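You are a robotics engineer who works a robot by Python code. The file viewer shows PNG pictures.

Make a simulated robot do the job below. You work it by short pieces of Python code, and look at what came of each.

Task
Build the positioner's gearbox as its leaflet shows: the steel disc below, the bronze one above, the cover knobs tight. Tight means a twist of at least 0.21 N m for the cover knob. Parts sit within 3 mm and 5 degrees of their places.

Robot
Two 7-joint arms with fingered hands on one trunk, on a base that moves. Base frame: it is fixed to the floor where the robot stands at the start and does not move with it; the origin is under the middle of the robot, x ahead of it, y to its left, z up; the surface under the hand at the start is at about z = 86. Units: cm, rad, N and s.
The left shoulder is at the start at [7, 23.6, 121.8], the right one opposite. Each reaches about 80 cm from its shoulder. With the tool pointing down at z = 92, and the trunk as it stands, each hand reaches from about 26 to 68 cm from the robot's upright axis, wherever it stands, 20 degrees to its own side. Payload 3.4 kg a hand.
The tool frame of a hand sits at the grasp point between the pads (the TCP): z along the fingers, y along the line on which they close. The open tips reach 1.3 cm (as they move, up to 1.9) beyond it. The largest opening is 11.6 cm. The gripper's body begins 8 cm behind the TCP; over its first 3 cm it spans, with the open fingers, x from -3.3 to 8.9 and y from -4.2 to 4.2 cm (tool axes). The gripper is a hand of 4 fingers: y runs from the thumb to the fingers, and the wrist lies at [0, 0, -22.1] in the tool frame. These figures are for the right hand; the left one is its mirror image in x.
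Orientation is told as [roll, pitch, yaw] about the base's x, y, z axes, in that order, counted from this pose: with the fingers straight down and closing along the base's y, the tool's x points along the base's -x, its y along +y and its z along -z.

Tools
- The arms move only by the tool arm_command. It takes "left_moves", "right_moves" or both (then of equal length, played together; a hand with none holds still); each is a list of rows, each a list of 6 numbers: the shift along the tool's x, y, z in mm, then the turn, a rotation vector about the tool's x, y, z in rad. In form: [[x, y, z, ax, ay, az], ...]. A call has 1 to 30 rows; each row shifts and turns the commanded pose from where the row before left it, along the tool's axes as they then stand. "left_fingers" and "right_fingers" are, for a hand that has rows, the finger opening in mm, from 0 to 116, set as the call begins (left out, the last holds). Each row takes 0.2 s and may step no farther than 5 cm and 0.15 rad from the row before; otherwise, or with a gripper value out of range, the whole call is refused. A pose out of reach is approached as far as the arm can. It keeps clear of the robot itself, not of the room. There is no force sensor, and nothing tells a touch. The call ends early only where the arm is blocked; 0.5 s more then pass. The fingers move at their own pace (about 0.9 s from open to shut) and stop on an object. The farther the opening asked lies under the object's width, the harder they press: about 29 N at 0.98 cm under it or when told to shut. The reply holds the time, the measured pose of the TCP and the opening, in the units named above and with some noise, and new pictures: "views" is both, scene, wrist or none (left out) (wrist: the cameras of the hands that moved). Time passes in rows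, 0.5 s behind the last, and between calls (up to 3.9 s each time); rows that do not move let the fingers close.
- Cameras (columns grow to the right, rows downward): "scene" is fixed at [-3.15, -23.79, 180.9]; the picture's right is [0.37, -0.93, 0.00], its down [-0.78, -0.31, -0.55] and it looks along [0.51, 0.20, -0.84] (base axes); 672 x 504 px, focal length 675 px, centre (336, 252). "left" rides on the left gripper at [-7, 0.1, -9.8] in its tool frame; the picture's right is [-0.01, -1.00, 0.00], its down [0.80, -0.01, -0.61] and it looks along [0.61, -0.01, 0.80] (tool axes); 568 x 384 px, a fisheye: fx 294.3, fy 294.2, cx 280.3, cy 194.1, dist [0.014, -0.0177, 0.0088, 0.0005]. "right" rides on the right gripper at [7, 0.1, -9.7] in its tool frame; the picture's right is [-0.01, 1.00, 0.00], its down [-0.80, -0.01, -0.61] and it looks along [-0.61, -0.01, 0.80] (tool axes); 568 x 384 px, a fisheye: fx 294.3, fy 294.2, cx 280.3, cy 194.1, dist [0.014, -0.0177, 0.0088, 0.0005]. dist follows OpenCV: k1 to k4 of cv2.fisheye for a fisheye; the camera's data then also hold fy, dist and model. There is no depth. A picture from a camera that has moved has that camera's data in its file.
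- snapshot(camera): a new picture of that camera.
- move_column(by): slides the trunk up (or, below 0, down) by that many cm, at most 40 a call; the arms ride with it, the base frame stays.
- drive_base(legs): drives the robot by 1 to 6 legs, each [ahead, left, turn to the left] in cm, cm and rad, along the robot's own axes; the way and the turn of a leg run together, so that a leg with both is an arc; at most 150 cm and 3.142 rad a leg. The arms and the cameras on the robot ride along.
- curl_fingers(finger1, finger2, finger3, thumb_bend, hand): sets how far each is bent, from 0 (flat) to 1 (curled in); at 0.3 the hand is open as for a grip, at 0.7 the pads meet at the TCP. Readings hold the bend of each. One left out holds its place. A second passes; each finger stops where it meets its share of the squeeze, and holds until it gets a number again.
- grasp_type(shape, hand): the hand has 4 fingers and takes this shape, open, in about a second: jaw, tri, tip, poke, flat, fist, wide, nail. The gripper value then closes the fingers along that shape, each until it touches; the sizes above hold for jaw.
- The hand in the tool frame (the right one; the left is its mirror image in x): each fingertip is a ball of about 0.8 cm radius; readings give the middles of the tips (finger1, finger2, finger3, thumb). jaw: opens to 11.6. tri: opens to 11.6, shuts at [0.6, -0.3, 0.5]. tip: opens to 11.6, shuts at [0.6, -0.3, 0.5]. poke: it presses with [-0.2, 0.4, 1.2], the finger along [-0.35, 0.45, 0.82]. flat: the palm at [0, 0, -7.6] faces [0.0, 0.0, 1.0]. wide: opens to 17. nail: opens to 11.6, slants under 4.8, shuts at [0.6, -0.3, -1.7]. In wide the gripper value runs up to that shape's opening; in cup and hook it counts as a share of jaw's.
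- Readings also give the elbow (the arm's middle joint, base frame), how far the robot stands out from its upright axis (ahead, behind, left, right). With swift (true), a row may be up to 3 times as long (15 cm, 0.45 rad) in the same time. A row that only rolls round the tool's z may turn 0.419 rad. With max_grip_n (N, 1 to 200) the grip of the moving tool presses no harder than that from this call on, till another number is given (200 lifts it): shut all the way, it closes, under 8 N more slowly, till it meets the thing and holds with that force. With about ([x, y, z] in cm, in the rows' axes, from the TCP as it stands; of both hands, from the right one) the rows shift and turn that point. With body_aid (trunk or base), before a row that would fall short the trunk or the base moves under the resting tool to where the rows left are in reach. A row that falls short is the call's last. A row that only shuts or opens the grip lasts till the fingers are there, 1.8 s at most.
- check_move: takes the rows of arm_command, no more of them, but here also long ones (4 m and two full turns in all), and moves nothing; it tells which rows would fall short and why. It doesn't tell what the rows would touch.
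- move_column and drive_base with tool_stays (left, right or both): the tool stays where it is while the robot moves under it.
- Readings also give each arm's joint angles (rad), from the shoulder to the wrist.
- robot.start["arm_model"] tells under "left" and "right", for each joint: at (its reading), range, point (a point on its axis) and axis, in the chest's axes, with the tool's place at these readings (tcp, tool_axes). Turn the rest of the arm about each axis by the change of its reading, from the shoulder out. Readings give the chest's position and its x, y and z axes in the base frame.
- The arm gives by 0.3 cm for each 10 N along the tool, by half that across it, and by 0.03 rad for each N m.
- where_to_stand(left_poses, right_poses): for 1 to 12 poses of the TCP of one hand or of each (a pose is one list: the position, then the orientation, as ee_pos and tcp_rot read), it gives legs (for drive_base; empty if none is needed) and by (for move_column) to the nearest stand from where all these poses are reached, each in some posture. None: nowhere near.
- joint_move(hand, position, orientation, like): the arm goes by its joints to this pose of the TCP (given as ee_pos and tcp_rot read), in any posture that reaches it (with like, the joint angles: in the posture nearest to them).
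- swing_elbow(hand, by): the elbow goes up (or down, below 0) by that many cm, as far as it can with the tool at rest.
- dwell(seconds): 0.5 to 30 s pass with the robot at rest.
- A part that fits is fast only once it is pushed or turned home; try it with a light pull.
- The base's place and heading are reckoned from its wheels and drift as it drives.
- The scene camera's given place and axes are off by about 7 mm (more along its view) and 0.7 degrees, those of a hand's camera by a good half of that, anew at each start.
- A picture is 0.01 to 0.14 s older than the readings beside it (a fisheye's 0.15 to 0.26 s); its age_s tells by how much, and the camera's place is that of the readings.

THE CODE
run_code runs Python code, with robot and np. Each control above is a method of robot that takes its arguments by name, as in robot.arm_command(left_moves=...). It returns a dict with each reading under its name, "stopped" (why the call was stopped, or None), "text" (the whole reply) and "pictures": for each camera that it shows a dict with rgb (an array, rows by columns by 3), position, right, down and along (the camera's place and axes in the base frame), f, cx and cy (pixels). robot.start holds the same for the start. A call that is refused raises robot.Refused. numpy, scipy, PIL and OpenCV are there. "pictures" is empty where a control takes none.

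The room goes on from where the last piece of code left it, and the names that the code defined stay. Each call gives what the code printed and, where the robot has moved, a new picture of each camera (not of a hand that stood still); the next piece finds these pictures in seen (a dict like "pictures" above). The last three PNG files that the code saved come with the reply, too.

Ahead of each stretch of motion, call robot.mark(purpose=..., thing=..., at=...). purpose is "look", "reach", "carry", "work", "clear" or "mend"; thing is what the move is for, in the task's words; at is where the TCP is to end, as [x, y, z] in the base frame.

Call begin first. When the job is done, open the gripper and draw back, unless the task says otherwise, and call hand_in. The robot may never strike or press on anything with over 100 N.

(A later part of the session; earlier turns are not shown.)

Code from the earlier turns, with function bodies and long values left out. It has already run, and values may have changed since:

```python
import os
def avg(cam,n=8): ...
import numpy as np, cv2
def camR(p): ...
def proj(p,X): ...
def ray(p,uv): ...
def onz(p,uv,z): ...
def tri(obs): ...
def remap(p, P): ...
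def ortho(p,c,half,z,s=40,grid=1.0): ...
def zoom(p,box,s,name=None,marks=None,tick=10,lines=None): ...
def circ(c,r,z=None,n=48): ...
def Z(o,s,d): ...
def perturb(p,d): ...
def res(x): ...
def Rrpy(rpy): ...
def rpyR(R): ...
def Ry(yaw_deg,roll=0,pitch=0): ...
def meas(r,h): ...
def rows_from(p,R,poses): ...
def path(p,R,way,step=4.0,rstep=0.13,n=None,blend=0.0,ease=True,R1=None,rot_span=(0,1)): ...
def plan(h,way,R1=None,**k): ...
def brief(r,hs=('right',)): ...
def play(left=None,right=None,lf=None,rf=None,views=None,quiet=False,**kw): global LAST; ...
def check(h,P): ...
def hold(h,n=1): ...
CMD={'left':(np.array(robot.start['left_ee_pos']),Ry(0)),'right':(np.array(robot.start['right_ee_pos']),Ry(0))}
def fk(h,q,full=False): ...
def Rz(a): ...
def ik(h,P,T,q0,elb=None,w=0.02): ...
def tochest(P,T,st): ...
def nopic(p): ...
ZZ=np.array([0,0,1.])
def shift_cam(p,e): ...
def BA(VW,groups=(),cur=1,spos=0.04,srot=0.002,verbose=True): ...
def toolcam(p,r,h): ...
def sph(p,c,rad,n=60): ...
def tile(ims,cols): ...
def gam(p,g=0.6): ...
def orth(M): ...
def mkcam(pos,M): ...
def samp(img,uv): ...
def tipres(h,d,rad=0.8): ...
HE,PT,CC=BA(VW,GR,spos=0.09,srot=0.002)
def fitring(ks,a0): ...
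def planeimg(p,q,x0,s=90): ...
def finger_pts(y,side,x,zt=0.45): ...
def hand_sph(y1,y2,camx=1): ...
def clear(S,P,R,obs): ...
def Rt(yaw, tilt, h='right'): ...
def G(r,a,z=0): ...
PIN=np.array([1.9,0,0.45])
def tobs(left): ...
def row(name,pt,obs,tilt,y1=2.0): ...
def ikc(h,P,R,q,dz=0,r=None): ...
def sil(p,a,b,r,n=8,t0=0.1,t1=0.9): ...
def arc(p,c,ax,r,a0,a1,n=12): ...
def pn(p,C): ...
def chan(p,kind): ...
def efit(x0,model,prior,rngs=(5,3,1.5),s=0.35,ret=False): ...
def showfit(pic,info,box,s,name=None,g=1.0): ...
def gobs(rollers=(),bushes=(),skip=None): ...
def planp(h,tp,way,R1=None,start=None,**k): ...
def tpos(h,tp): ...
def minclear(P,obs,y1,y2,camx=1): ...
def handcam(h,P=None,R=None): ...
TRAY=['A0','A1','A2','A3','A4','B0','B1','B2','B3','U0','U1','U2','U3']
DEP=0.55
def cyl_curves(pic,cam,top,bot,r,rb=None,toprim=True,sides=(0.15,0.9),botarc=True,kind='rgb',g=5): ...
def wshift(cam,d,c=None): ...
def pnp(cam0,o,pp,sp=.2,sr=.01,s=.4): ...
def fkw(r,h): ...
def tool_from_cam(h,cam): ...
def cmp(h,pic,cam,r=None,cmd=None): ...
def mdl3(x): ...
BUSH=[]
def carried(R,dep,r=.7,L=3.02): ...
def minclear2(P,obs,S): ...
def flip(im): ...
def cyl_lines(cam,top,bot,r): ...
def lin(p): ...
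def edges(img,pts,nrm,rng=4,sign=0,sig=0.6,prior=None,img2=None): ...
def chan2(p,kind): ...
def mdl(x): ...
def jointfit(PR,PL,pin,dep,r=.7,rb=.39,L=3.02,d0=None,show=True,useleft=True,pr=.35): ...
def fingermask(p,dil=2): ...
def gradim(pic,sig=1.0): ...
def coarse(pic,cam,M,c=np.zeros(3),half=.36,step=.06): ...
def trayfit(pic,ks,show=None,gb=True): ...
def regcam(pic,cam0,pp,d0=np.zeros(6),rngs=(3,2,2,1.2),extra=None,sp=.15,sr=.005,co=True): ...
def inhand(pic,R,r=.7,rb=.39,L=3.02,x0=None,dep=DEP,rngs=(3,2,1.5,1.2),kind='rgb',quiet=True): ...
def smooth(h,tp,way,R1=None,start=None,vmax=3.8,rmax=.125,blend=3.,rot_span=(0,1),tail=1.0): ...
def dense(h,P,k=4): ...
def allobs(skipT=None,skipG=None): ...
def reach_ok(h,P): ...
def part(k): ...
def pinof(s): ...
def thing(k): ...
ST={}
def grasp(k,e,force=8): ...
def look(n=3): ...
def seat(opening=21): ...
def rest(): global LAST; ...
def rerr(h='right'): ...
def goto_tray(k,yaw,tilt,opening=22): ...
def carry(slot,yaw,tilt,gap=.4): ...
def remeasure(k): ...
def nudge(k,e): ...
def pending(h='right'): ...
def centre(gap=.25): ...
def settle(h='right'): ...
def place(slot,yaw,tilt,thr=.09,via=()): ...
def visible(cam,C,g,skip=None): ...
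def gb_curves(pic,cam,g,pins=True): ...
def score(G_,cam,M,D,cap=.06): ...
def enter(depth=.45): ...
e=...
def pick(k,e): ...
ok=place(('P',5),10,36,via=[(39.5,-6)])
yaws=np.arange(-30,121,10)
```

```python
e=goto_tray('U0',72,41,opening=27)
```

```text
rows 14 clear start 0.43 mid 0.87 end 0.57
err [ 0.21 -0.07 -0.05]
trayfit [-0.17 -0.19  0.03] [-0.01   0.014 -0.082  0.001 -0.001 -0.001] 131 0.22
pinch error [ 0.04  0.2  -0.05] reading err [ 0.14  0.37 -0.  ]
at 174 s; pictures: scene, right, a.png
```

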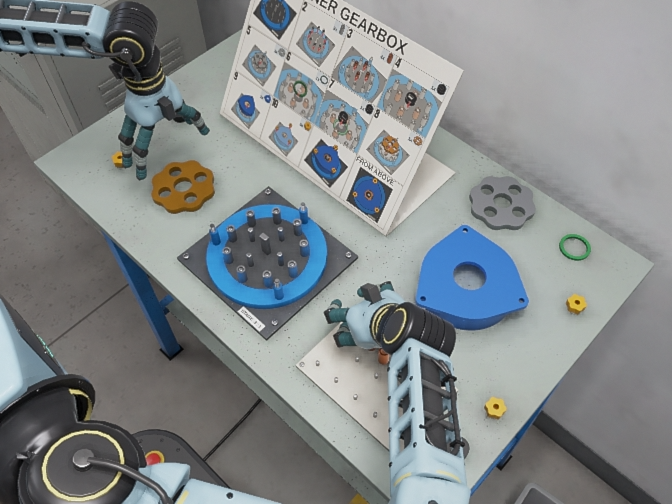

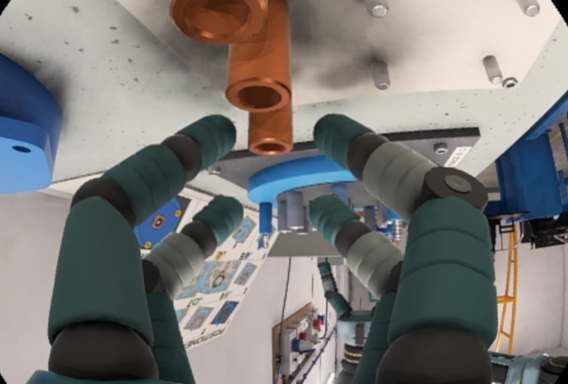

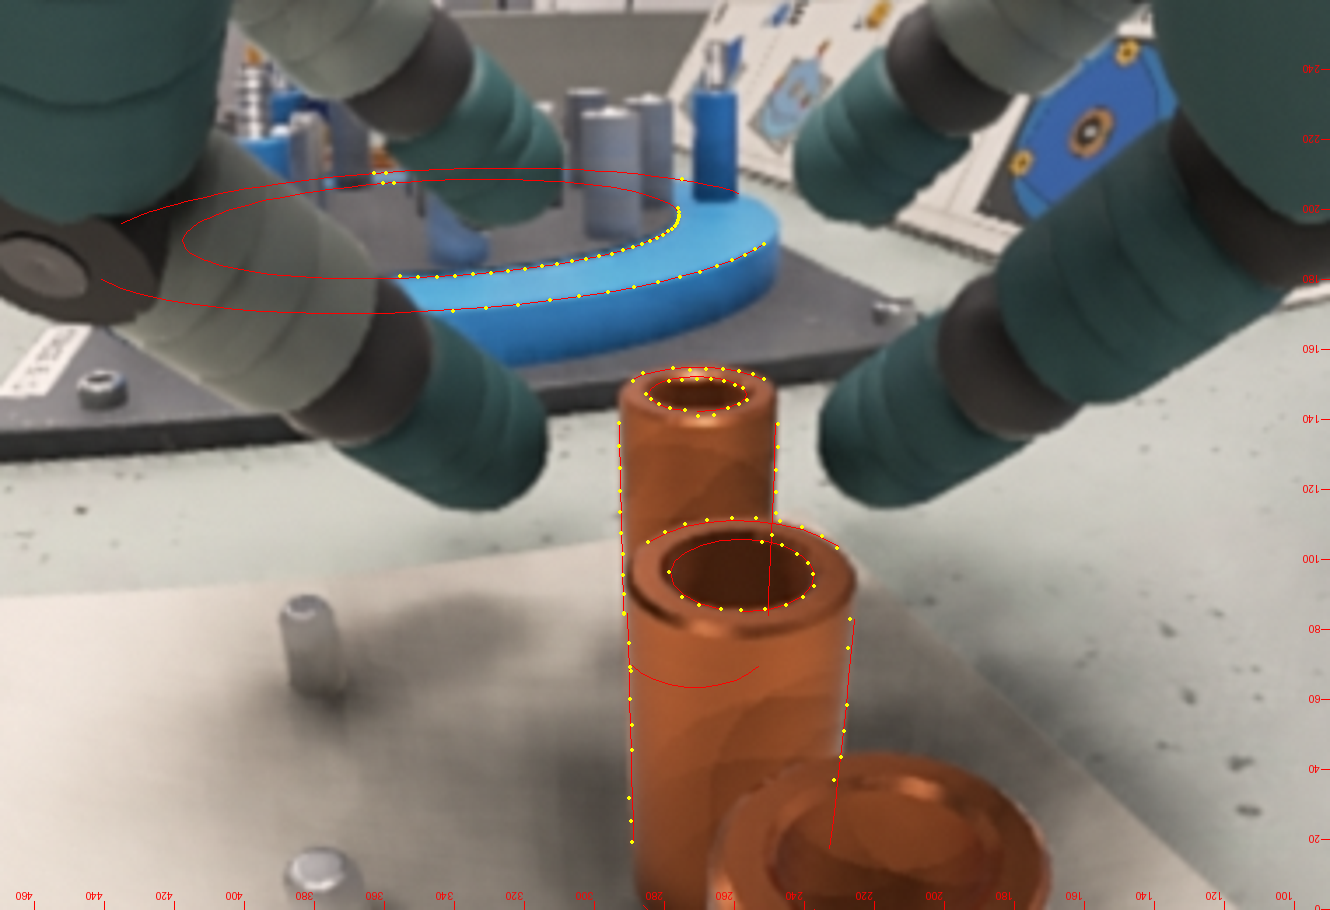

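```python
pick('U0',e)
if abs(ST['dep']-.6)>.15: ST.update(dep=.62,side=0.05)
ok=place(('O',3),60,41)
```

```text
reading err [ 0.16  0.31 -0.03]
trayfit [-0.05 -0.13 -0.09] [ 0.034 -0.025 -0.117  0.001 -0.002 -0.001] 124 0.21
pinch error [ 0.09  0.14 -0.09]
reading err [-0.01  0.11 -0.26]
trayfit [-0.17 -0.19 -0.09] [-0.053 -0.038 -0.137  0.002 -0.     0.   ] 136 0.2
pinch error [-0.09 -0.01 -0.11]
grip 0.78 [[1.87, 1.44, 0.52], [-1.93, 0.6, 0.19], [-1.86, -0.68, 0.19], [1.93, -1.04, 0.49]]
inhand fwd,side,dep [-0.187  0.154  0.677] lean [1.6 1. ] sd [0.038 0.006 0.015 0.009 0.005] 39 0.19
rows 10 zt 95.6 clear start 1.82 rest 1.28
reading err [ 0.03  0.04 -0.18]
cam [-0.057 -0.103 -0.211  0.005 -0.013  0.006] inhand [0.04 0.2  0.61] [0.1 0.8] n 277 0.31
bottom-pin [-0.005  0.101  0.187] fwd 0.058 side 0.084 top-pin fwd 0.024 side 0.137
reading err [ 0.02  0.05 -0.12]
cam [-0.048 -0.124 -0.184  0.005 -0.013  0.006] inhand [0.04 0.22 0.6 ] [-0.8  1.4] n 281 0.28
bottom-pin [ 0.048 -0.002  0.272] fwd 0.037 side -0.031 top-pin fwd -0.045 side 0.052
cam [-0.063 -0.183 -0.159  0.006 -0.014  0.006] inhand [-0.02  0.2   0.63] [-0.5  1. ] n 263 0.26
bottom-pin [-0.069 -0.105 -0.39 ] fwd -0.119 side -0.042 top-pin fwd -0.191 side 0.023
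entered True
at 184 s; pictures: scene, right, b.png, a.png
```

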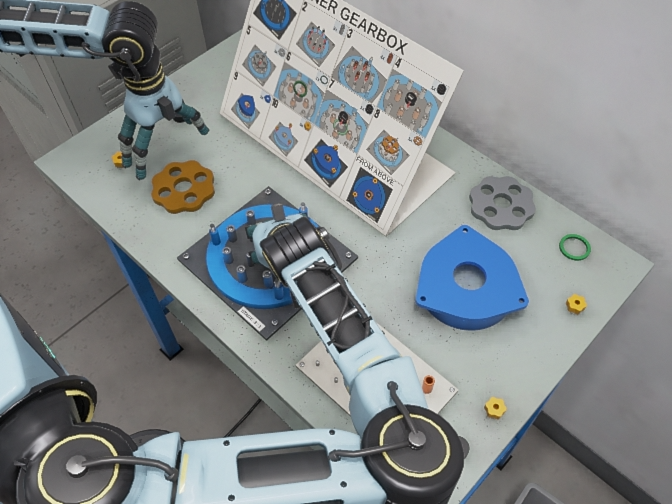

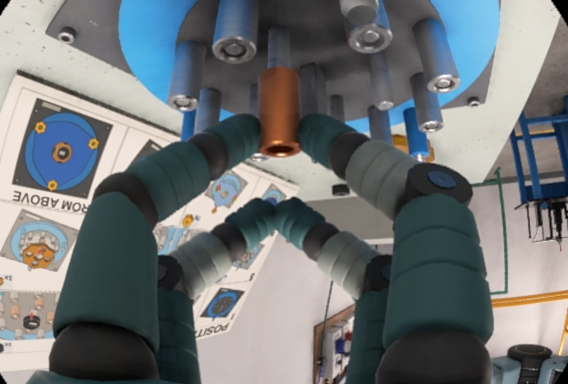

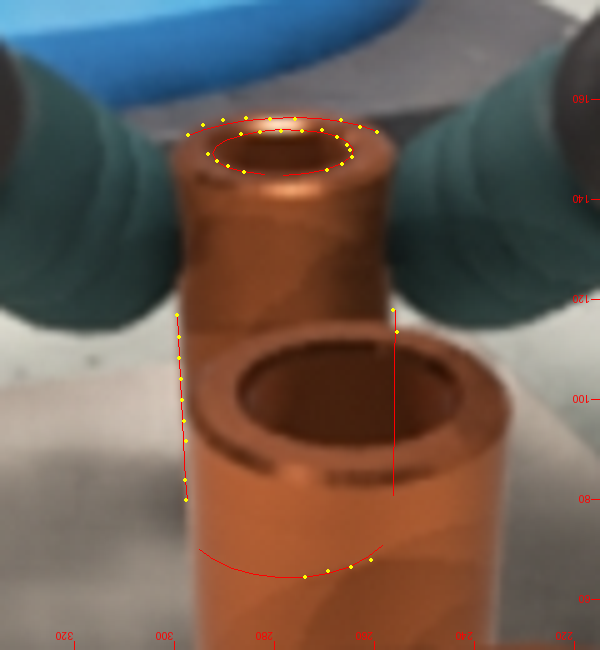

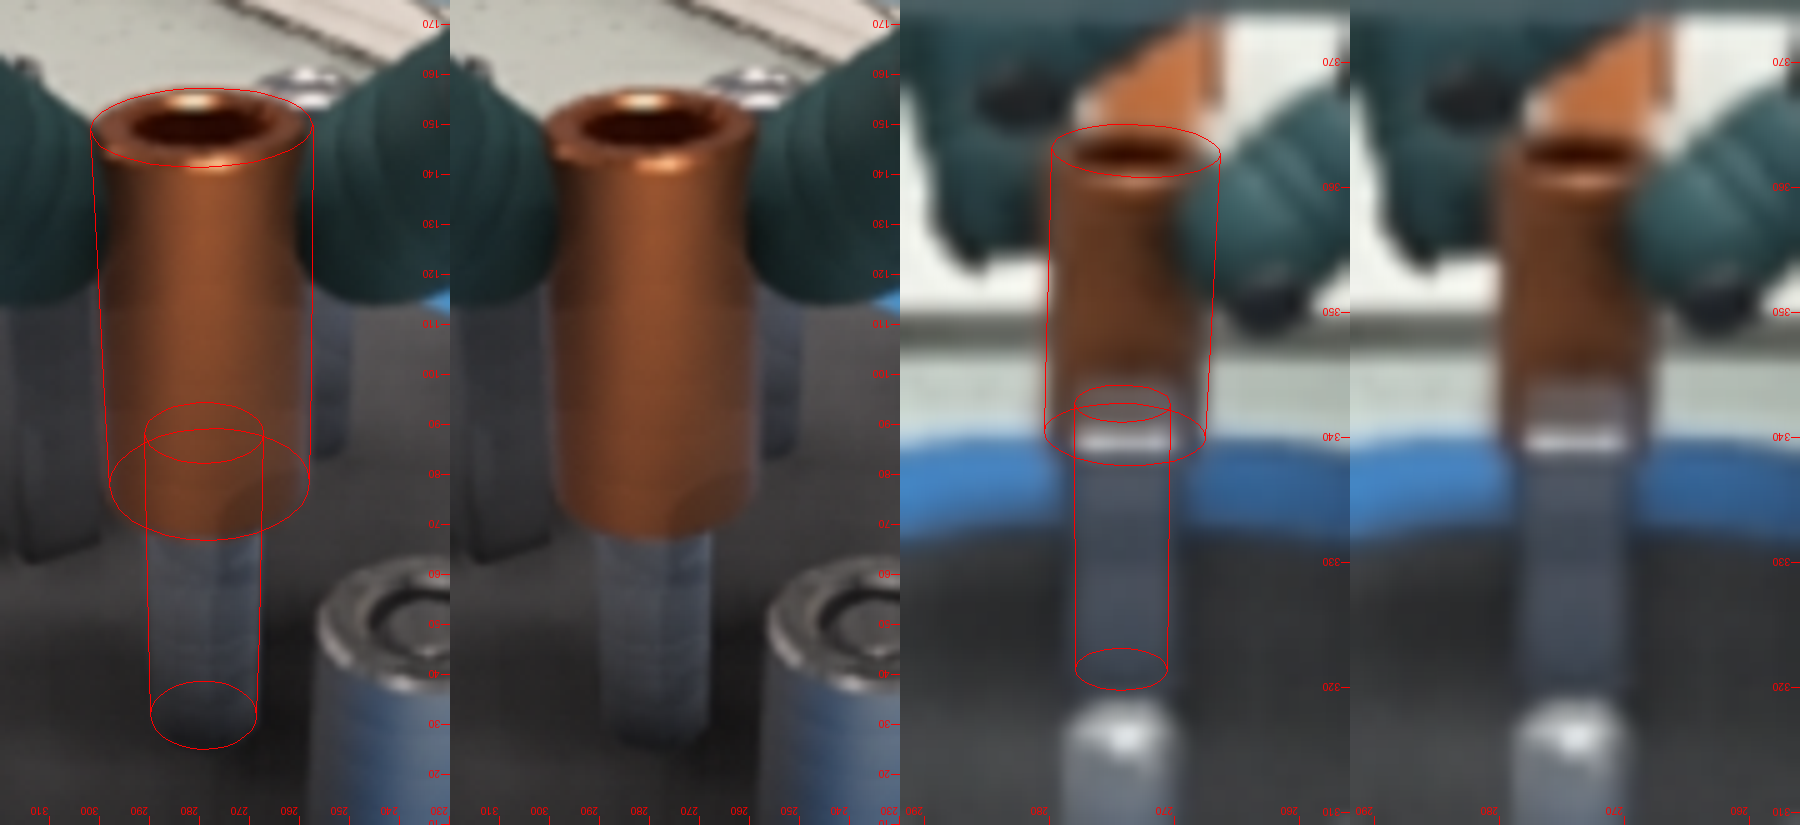

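```python
ST['top']=ST['top']+[.04,.04,0]; ST['bot']=ST['bot']+[.04,.04,0]
seat(opening=23); e=goto_tray('U1',80,36,opening=27)
```

```text
release 0.50 above the seat, clear 0.18
rows 10 clear start 0.37 mid 0.86 end 0.57
err [ 0.06  0.07 -0.08]
trayfit [-0.11 -0.19 -0.15] [-0.103 -0.148 -0.128 -0.003 -0.005  0.004] 147 0.2
pinch error [-0.05  0.04 -0.1 ] reading err [-0.06 -0.02 -0.07]
at 191 s; pictures: scene, right, c.png, a.png
```

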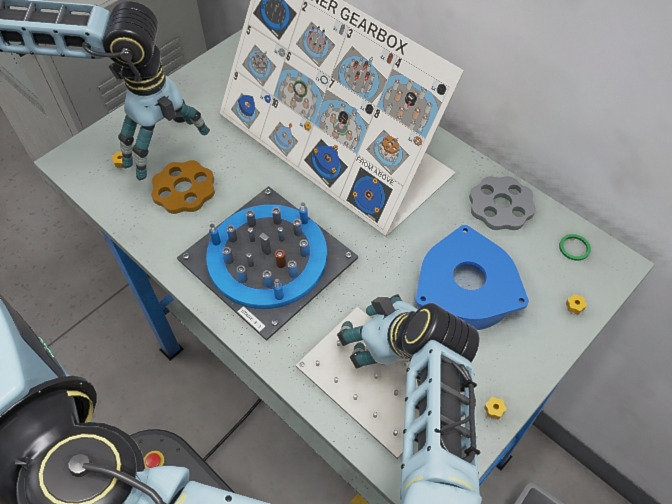

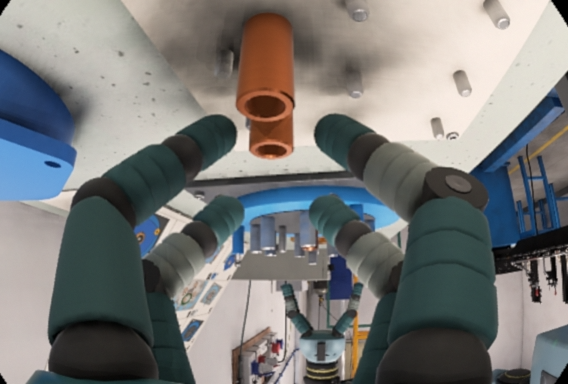

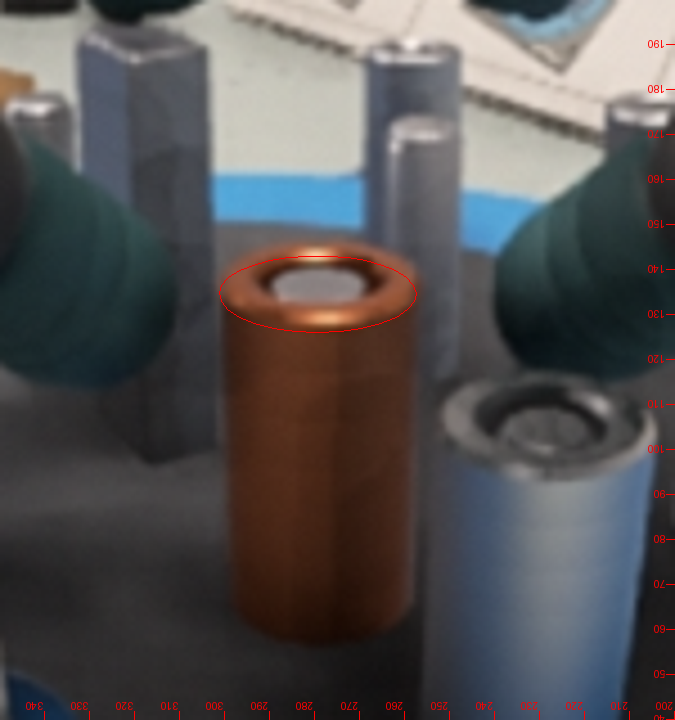

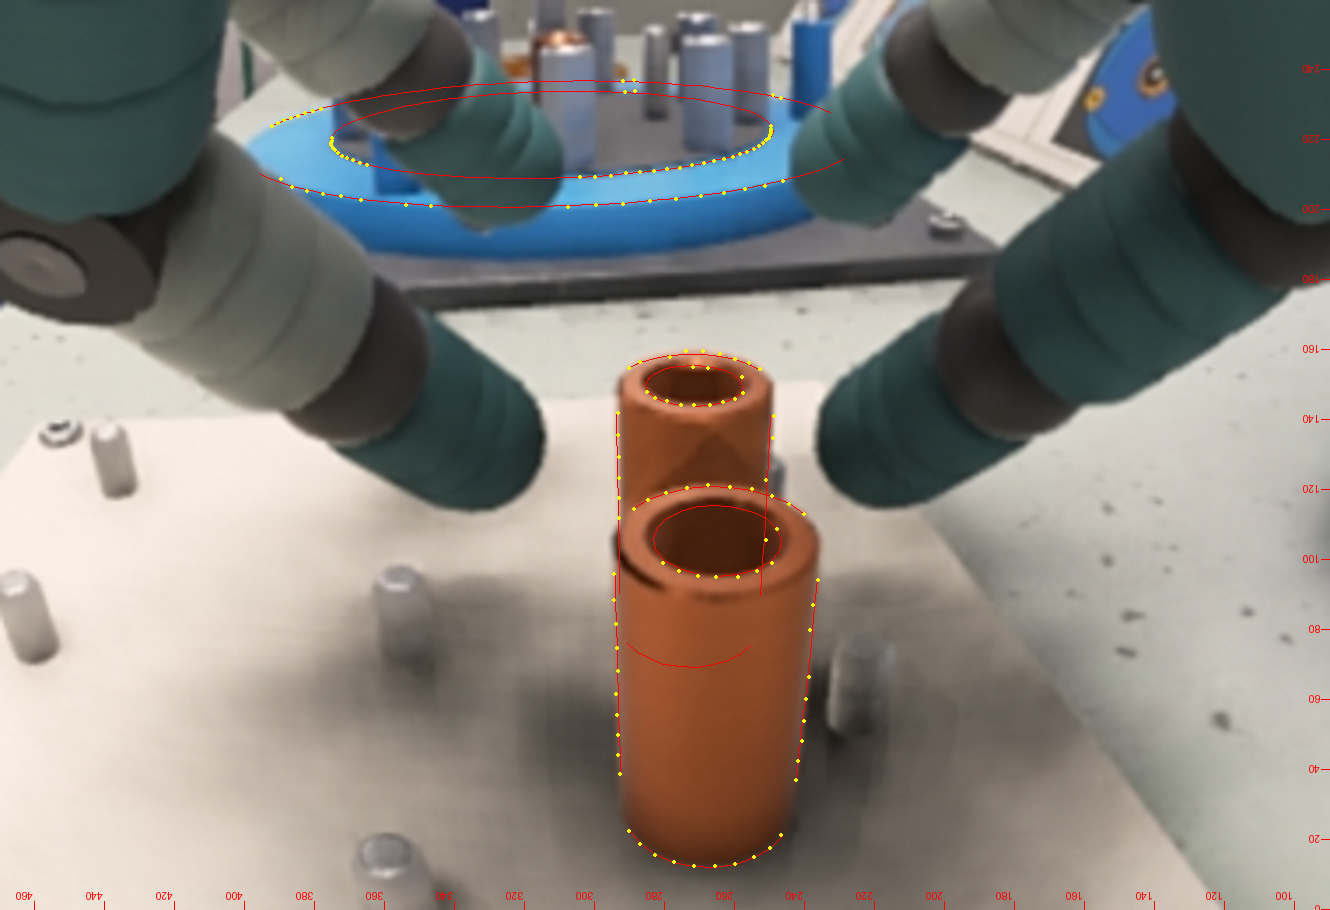

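```python
def pickU(k,e):
    s=CMD['right'][1][:,1]; z=e[2]; pick(k,e+.08*s)
    if abs(ST['dep']-(DEP-z))>.15: ST.update(dep=DEP-z,side=.12)
pickU('U1',e); ok=place(('O',1),78,36)
```

```text
grip 0.95 [[1.89, 1.5, 0.46], [-1.86, 0.72, 0.16], [-1.89, -0.76, 0.11], [1.91, -1.16, 0.49]]
inhand fwd,side,dep [-0.383  0.157  0.783] lean [ 1.2 -0.1] sd [0.067 0.005 0.031 0.009 0.005] 36 0.23
rows 14 zt 96.8 clear start 1.21 rest 1.44
reading err [ 0.07 -0.07 -0.13]
cam [-0.047 -0.21  -0.117  0.001 -0.004  0.005] inhand [-0.03  0.18  0.64] [-0.7  1.1] n 258 0.32
bottom-pin [-0.004 -0.086  0.21 ] fwd -0.073 side -0.045 top-pin fwd -0.116 side 0.018
cam [-0.014 -0.138 -0.107  0.002 -0.005  0.007] inhand [-0.02  0.19  0.64] [1.3 0.2] n 238 0.32
bottom-pin [-0.041  0.042 -0.443] fwd 0.011 side 0.057 top-pin fwd 0.065 side 0.078
entered True
at 199 s; pictures: scene, right, b.png, a.png
```

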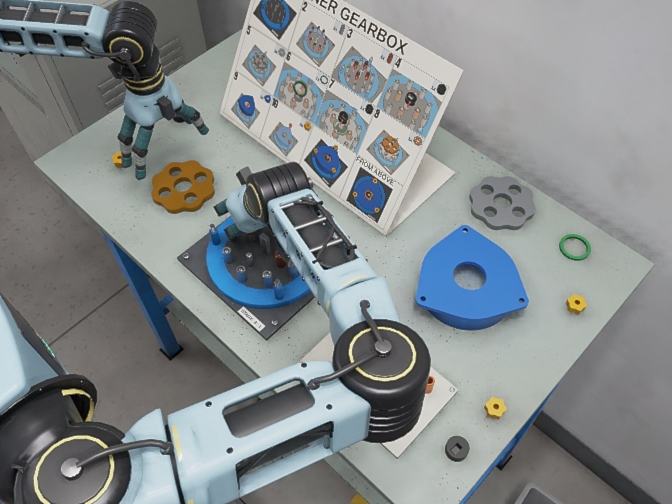

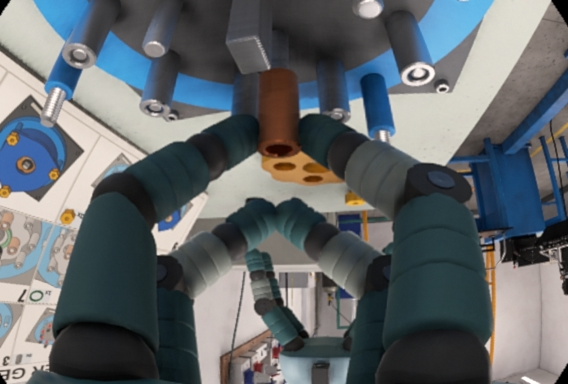

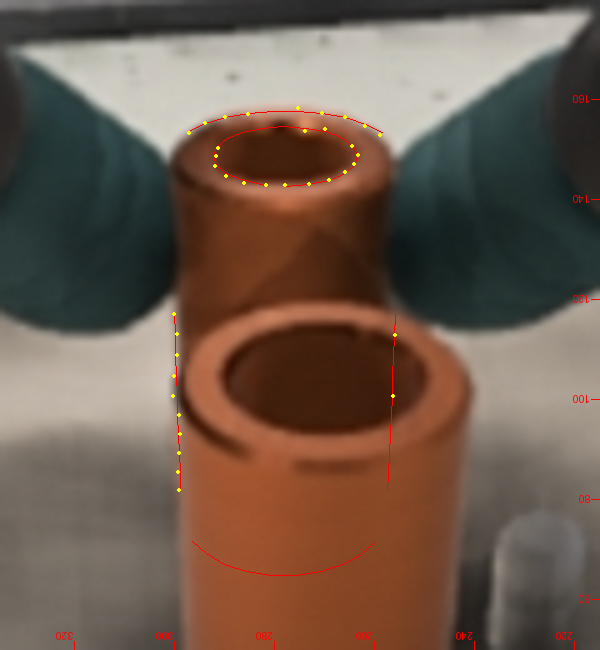

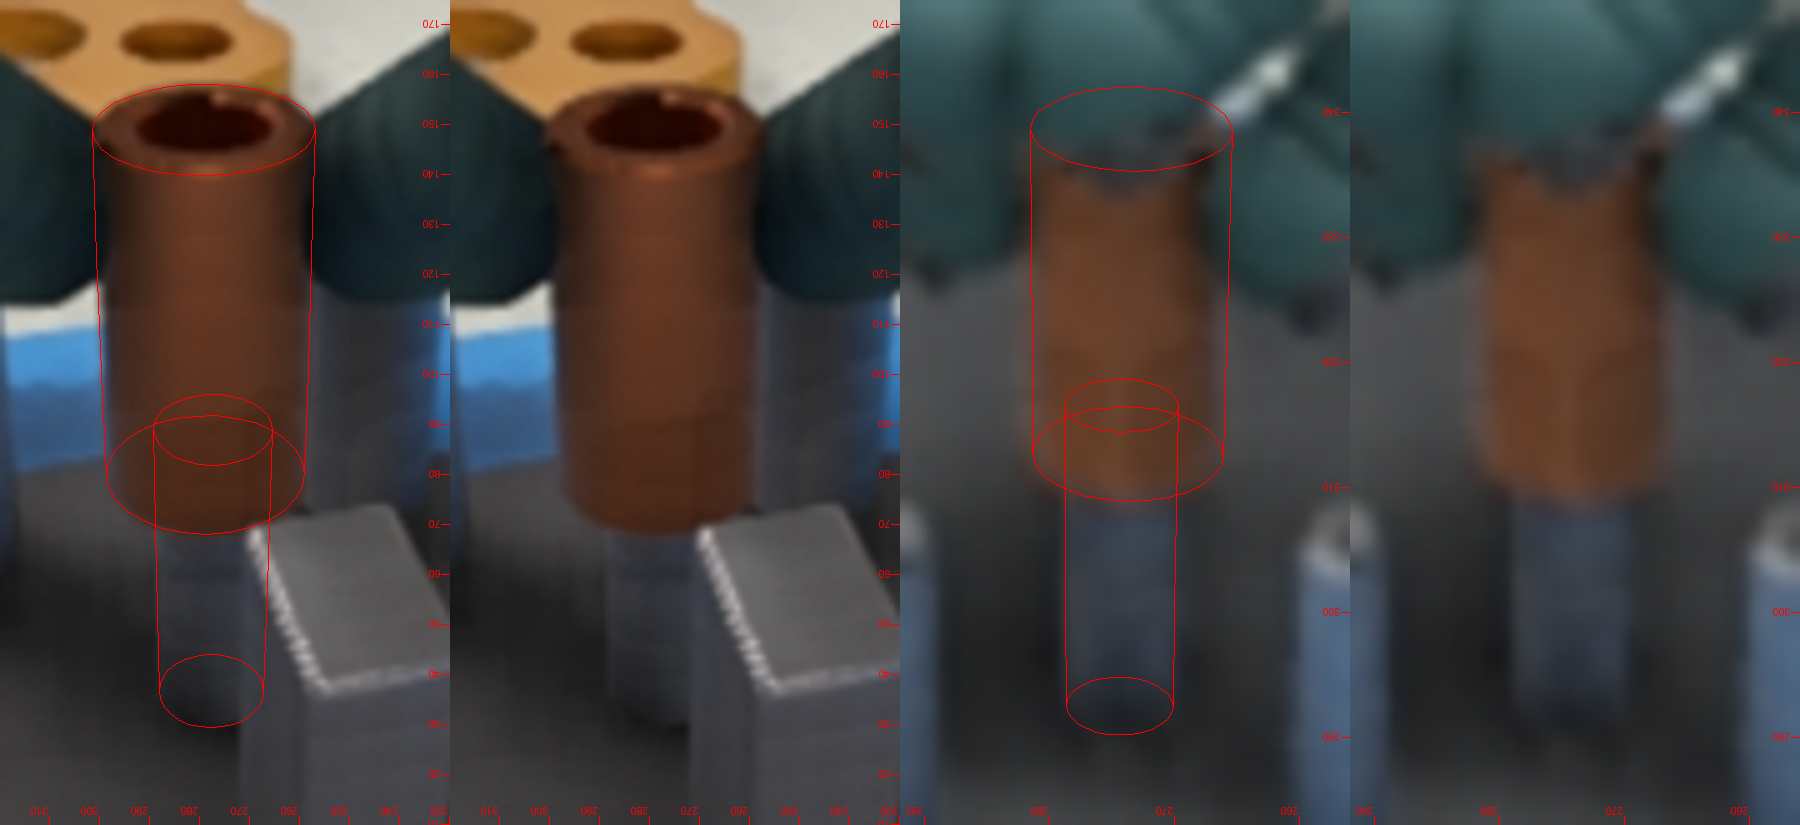

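```python
SHV=[(ST['PR'],wshift(handcam('right'),ST['x'][:6],tpos('right',PIN)))]
seat(opening=23); e=goto_tray('U2',55,39,opening=27)
```

```text
release 0.25 above the seat, clear 0.53
rows 13 clear start 0.40 mid 0.87 end 0.57
err [ 0.02 -0.14 -0.17]
trayfit [-0.05 -0.19 -0.15] [-0.107 -0.2   -0.125 -0.     0.001  0.009] 118 0.3
pinch error [-0.06 -0.01 -0.1 ] reading err [ 0.04 -0.07 -0.04]
at 207 s; pictures: scene, right, c.png, a.png
```

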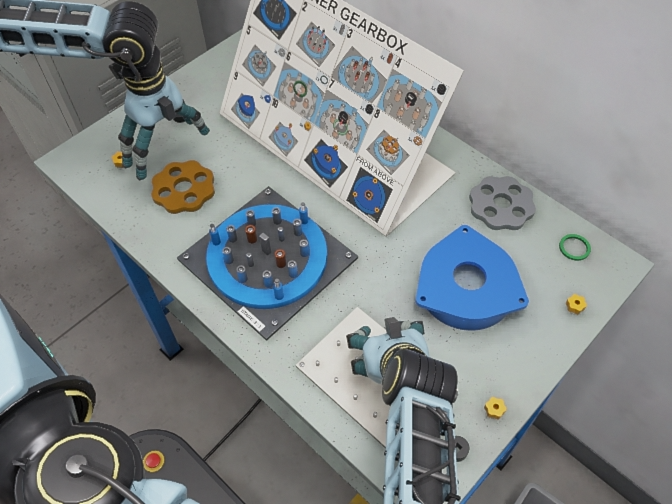

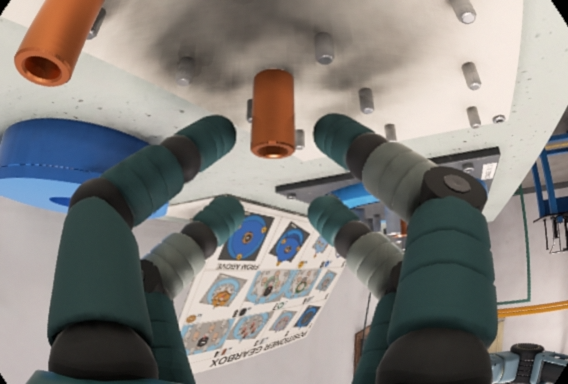

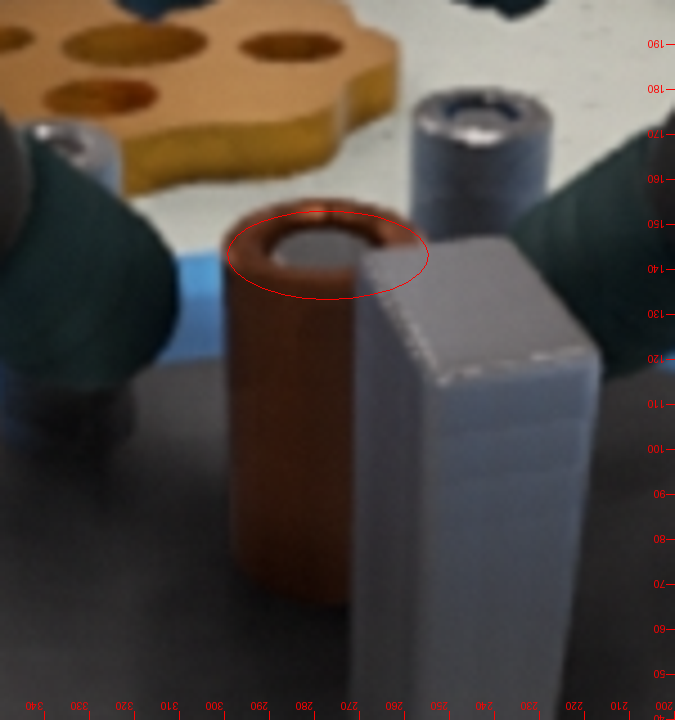

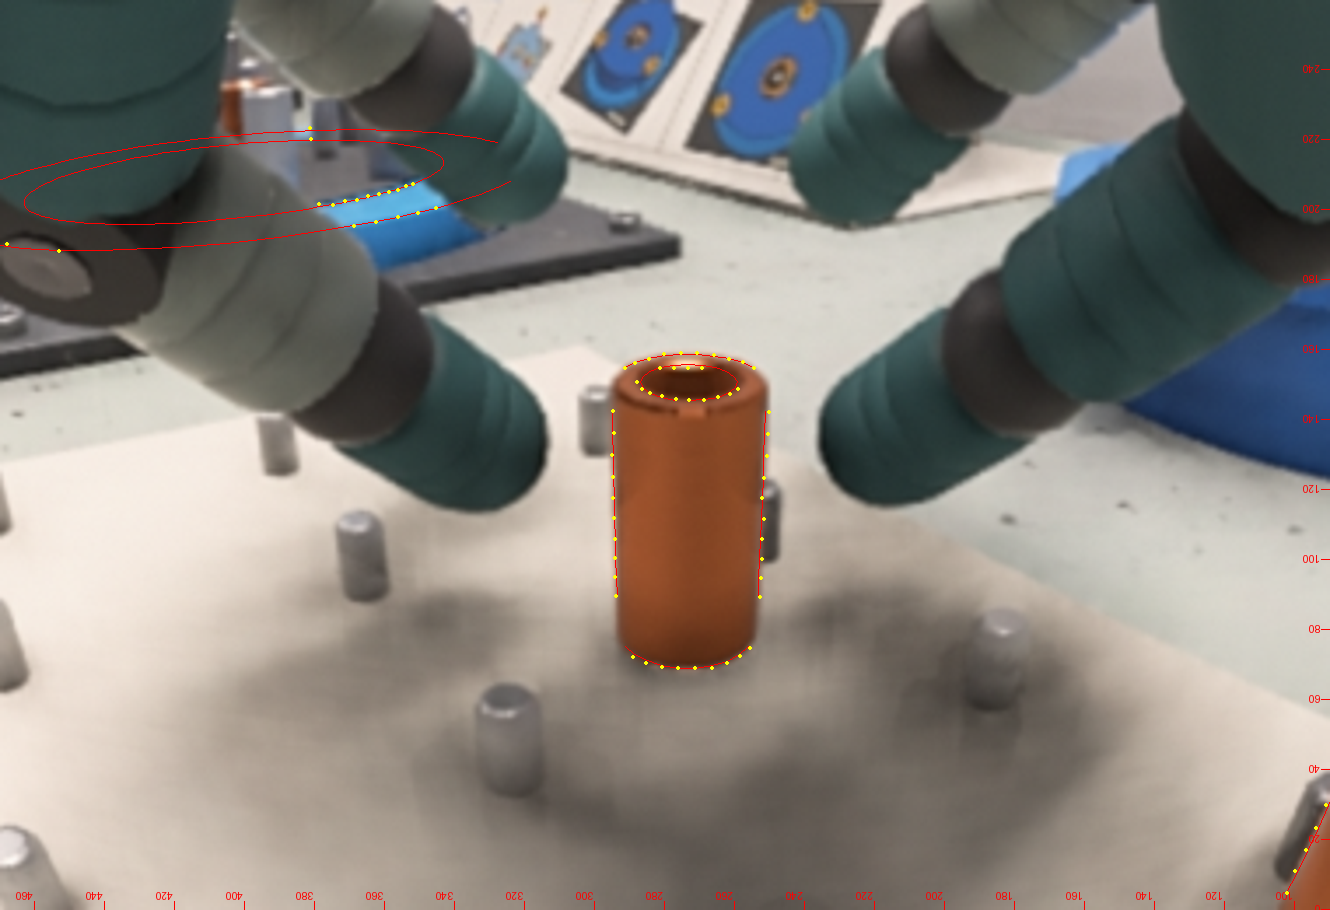

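```python
print(e, TRAY, BUSH)
pickU('U2',e); ok=place(('O',2),55,39)
print(ok)
```

```text
[-0.05707364 -0.00990218 -0.09517585] ['U2', 'U3'] [3, 1]
grip 1.12 [[1.94, 1.2, 0.52], [-1.84, 0.61, 0.17], [-1.85, -0.63, 0.17], [1.9, -1.35, 0.39]]
inhand fwd,side,dep [-0.24  -0.06   0.744] lean [-3.8 -0.4] sd [0.03  0.008 0.014 0.007 0.006] 55 0.29
rows 13 zt 96.2 clear start 2.51 rest 1.13
reading err [ 0.01 -0.07 -0.02]
cam [-0.044 -0.202 -0.187  0.006 -0.009  0.004] inhand [-0.05 -0.07  0.67] [-0.8  0.5] n 291 0.27
bottom-pin [ 0.005 -0.094  0.214] fwd -0.046 side -0.082 top-pin fwd -0.123 side -0.058
reading err [ 0.11 -0.09 -0.09]
cam [-0.022 -0.118 -0.225  0.006 -0.009  0.005] inhand [-0.08 -0.05  0.68] [-0.9  1.3] n 290 0.27
bottom-pin [0.008 0.064 0.22 ] fwd 0.041 side 0.049 top-pin fwd -0.041 side 0.116
cam [-0.02  -0.068 -0.121  0.006 -0.011  0.006] inhand [-0.04  0.02  0.66] [0.6 4.3] n 274 0.29
bottom-pin [ 0.017 -0.006 -0.362] fwd 0.011 side -0.014 top-pin fwd 0.005 side 0.215
entered True
True
at 216 s; pictures: scene, right, b.png, a.png
```

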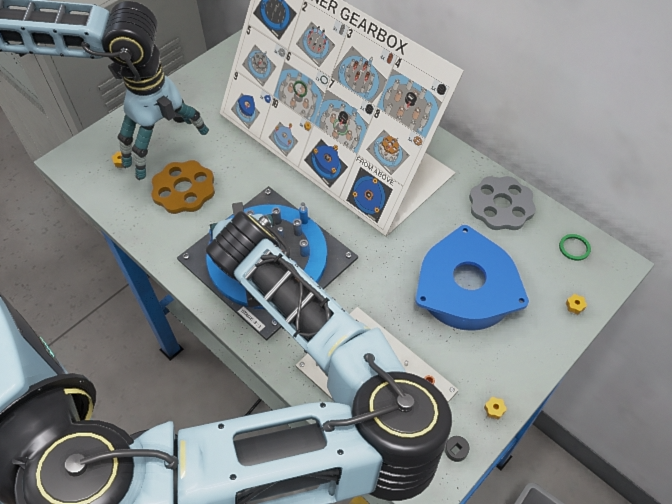

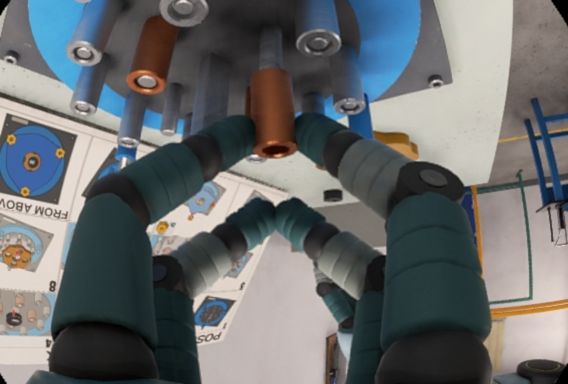

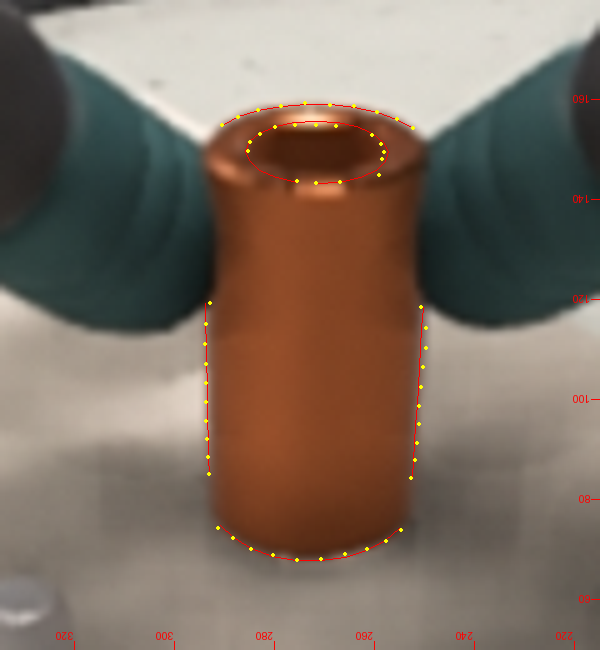

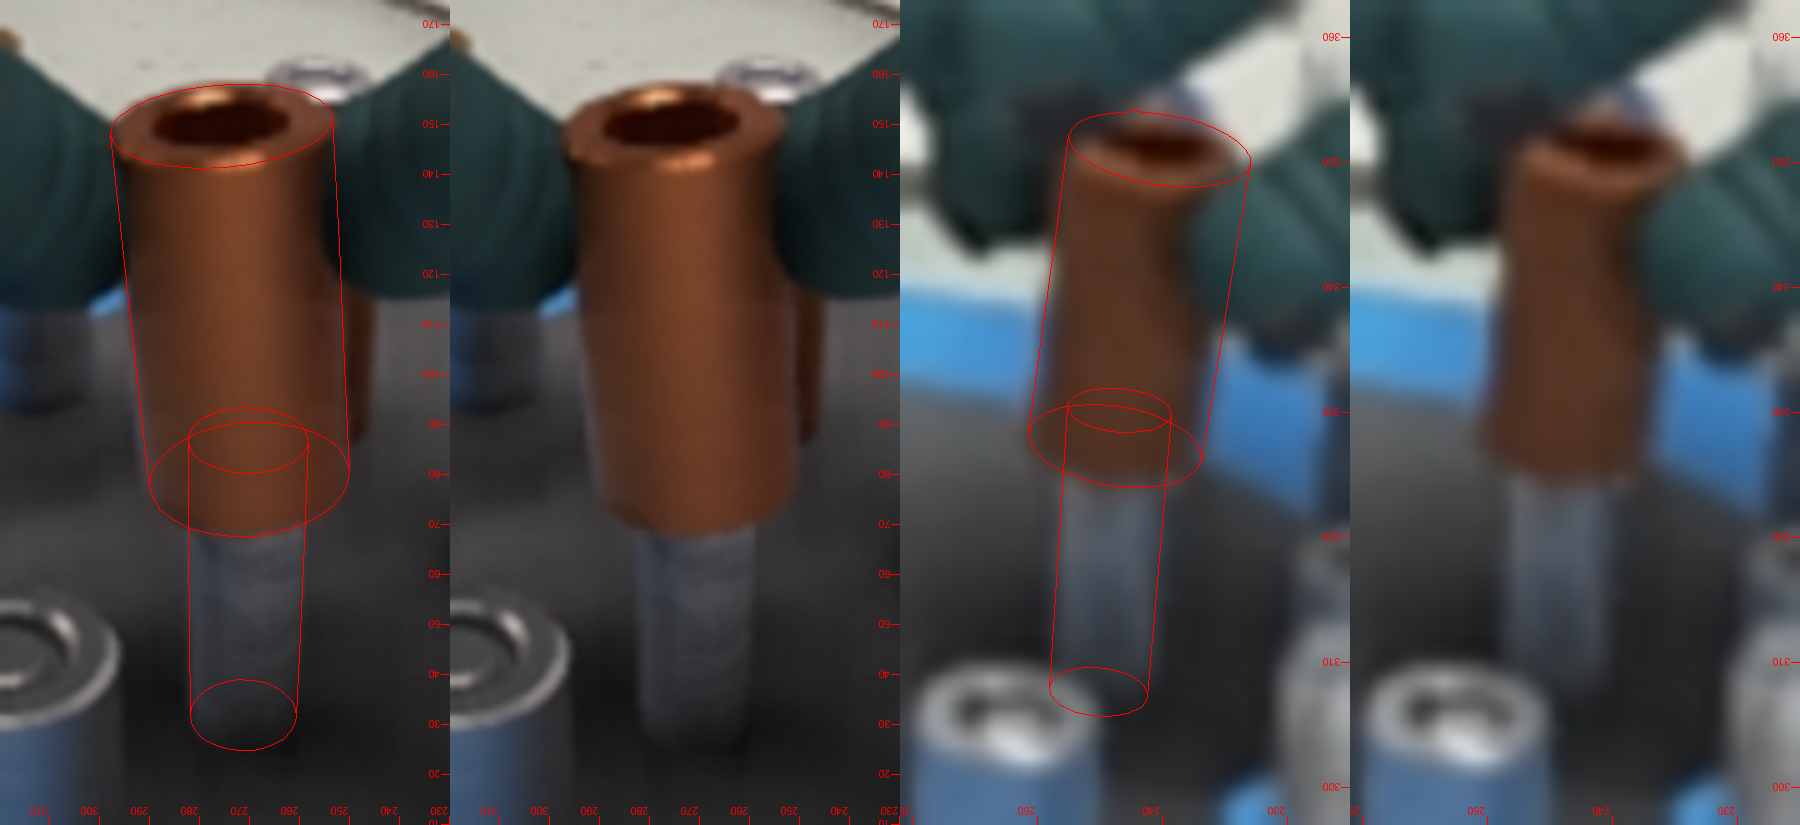

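```python
seat(opening=23)
print(BUSH, TRAY)
print(PT['U3'])
```

```text
release 0.50 above the seat, clear 0.17
[3, 1, 2] ['U3']
[ 36.61997173 -21.49603743  89.90794156]
at 218 s; pictures: scene, right, c.png
```

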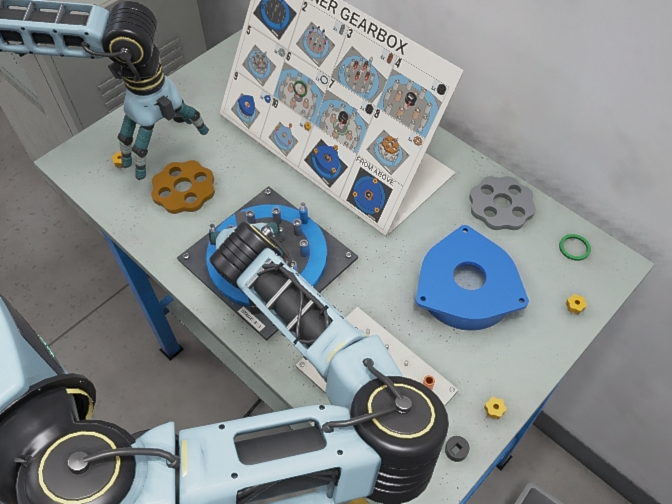

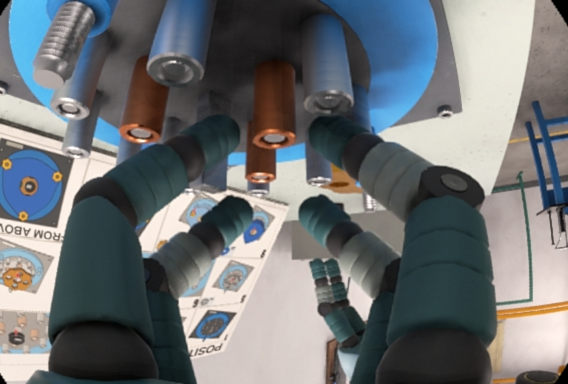

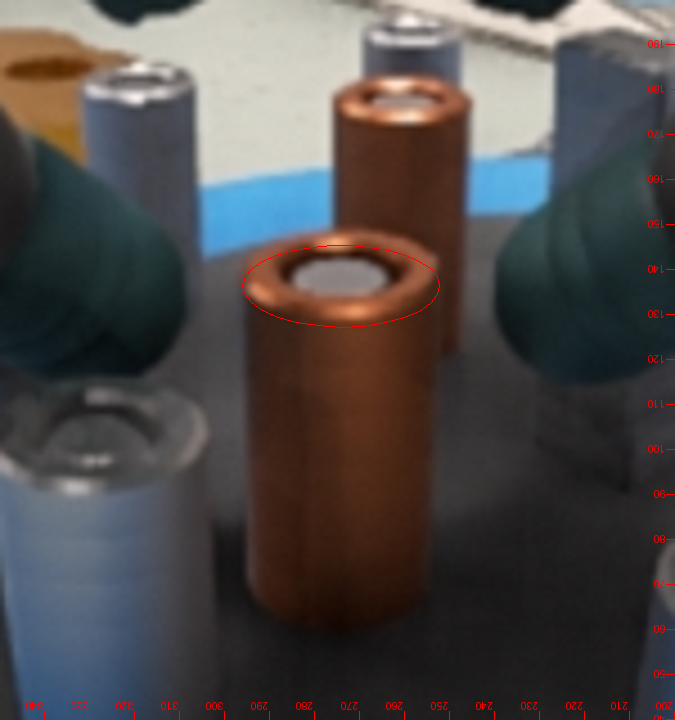

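```python
e=goto_tray('U3',8,36,opening=27,via=[(41,-6)])
print(e, pending())
```

```text
rows 14 clear start 0.40 mid 0.87 end 0.57
err [0.04 0.02 0.06]
trayfit [-0.29 -0.13  0.09] [-0.014 -0.29  -0.085  0.003  0.005  0.007] 68 0.21
pinch error [ 0.04 -0.1  -0.06] reading err [ 0.11 -0.01 -0.13]
[ 0.03624918 -0.10028853 -0.05506268] [0. 0. 0.]
at 224 s; pictures: scene, right, a.png
```

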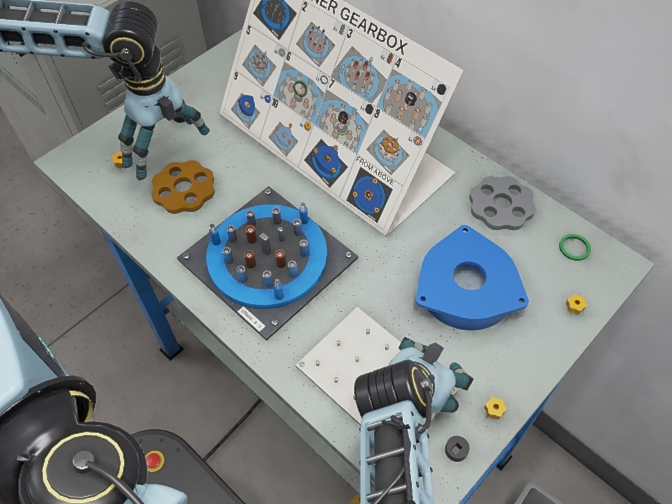

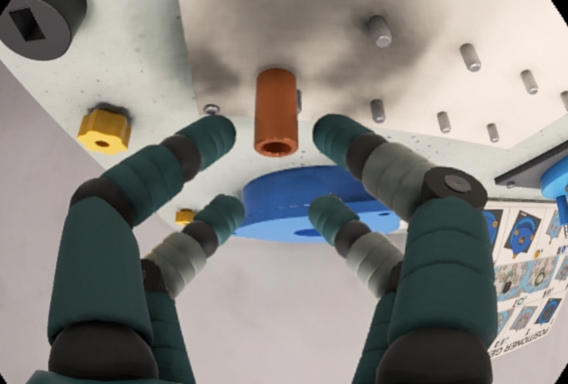

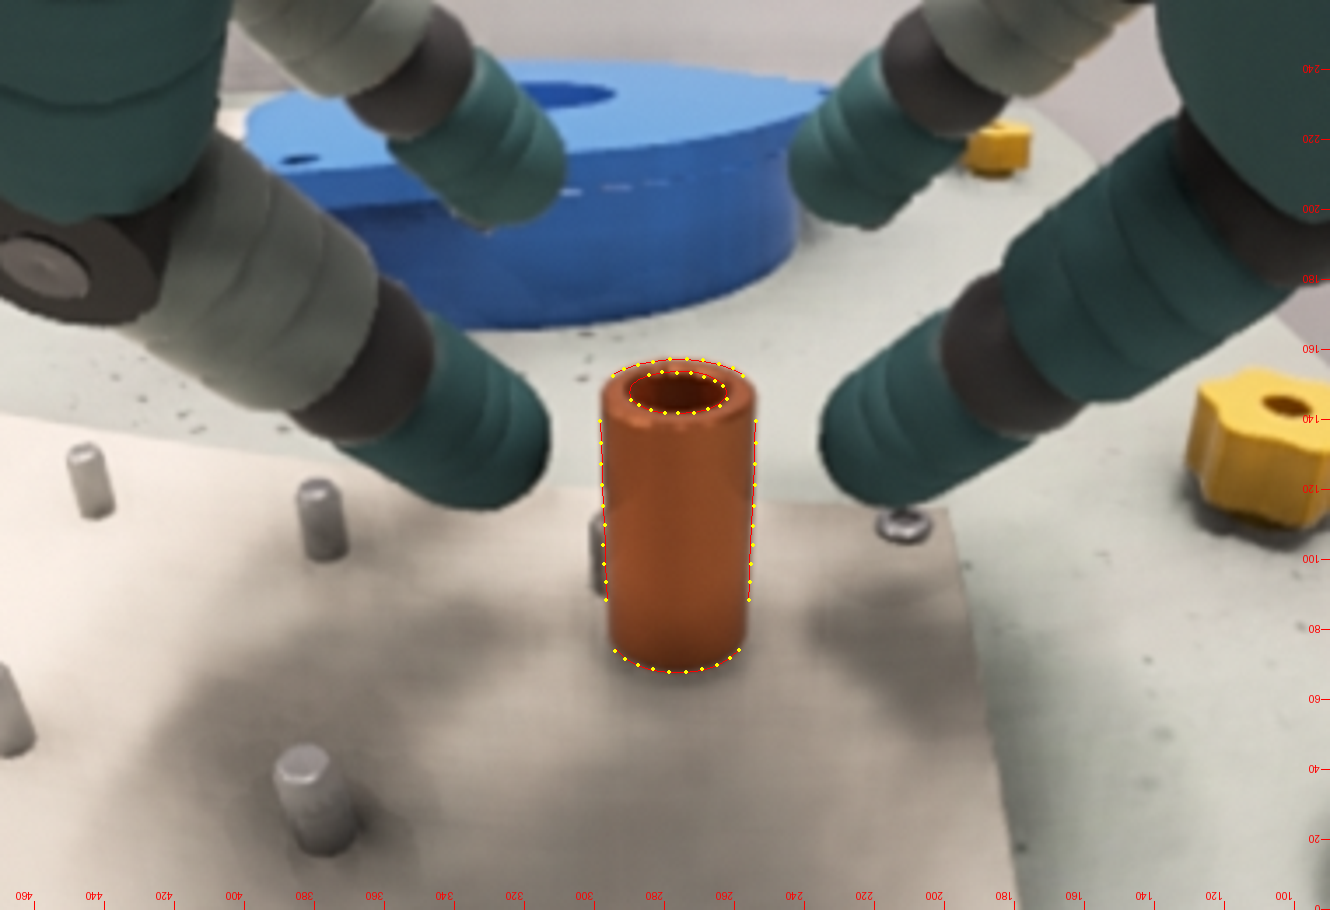

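```python
U3V=avg('right',8); xU3,_,U3Vc=trayfit(U3V,TRAY); U3CMD=(CMD['right'][0].copy(),CMD['right'][1].copy()); S3=avg('scene',8)
pickU('U3',e); ok=place(('O',0),0,36,via=[(41,-6)])
print(ok)
```

```text
trayfit [-0.29 -0.13  0.09] [-0.008 -0.292 -0.088  0.004  0.005  0.006] 68 0.21
grip 0.96 [[1.84, 1.34, 0.49], [-1.89, 0.75, 0.17], [-1.86, -0.53, 0.2], [1.91, -1.26, 0.47]]
inhand fwd,side,dep [-0.081  0.071  0.611] lean [-0.9  0.1] sd [0.034 0.007 0.019 0.008 0.005] 60 0.33
rows 15 zt 95.6 clear start 7.74 rest 1.47
reading err [ 0.02  0.17 -0.12]
cam [-0.299  0.171 -0.118 -0.009 -0.007 -0.003] inhand [-0.01  0.07  0.56] [0.1 0.8] n 187 0.31
bottom-pin [-0.289  0.261  0.302] fwd -0.368 side 0.129 top-pin fwd -0.395 side 0.188
reading err [ 0.08  0.12 -0.1 ]
cam [-0.165  0.076 -0.104 -0.004 -0.006  0.   ] inhand [0.06 0.07 0.52] [0.8 0.7] n 201 0.29
bottom-pin [ 0.17  -0.095  0.225] fwd 0.194 side -0.022 top-pin fwd 0.216 side 0.021
reading err [ 0.05  0.07 -0.06]
cam [-0.018 -0.173 -0.106 -0.002 -0.003  0.002] inhand [0.04 0.07 0.53] [0.5 0.4] n 233 0.24
bottom-pin [ 0.139 -0.228  0.258] fwd 0.216 side -0.156 top-pin fwd 0.234 side -0.134
False
at 233 s; pictures: scene, right, b.png, a.png
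```

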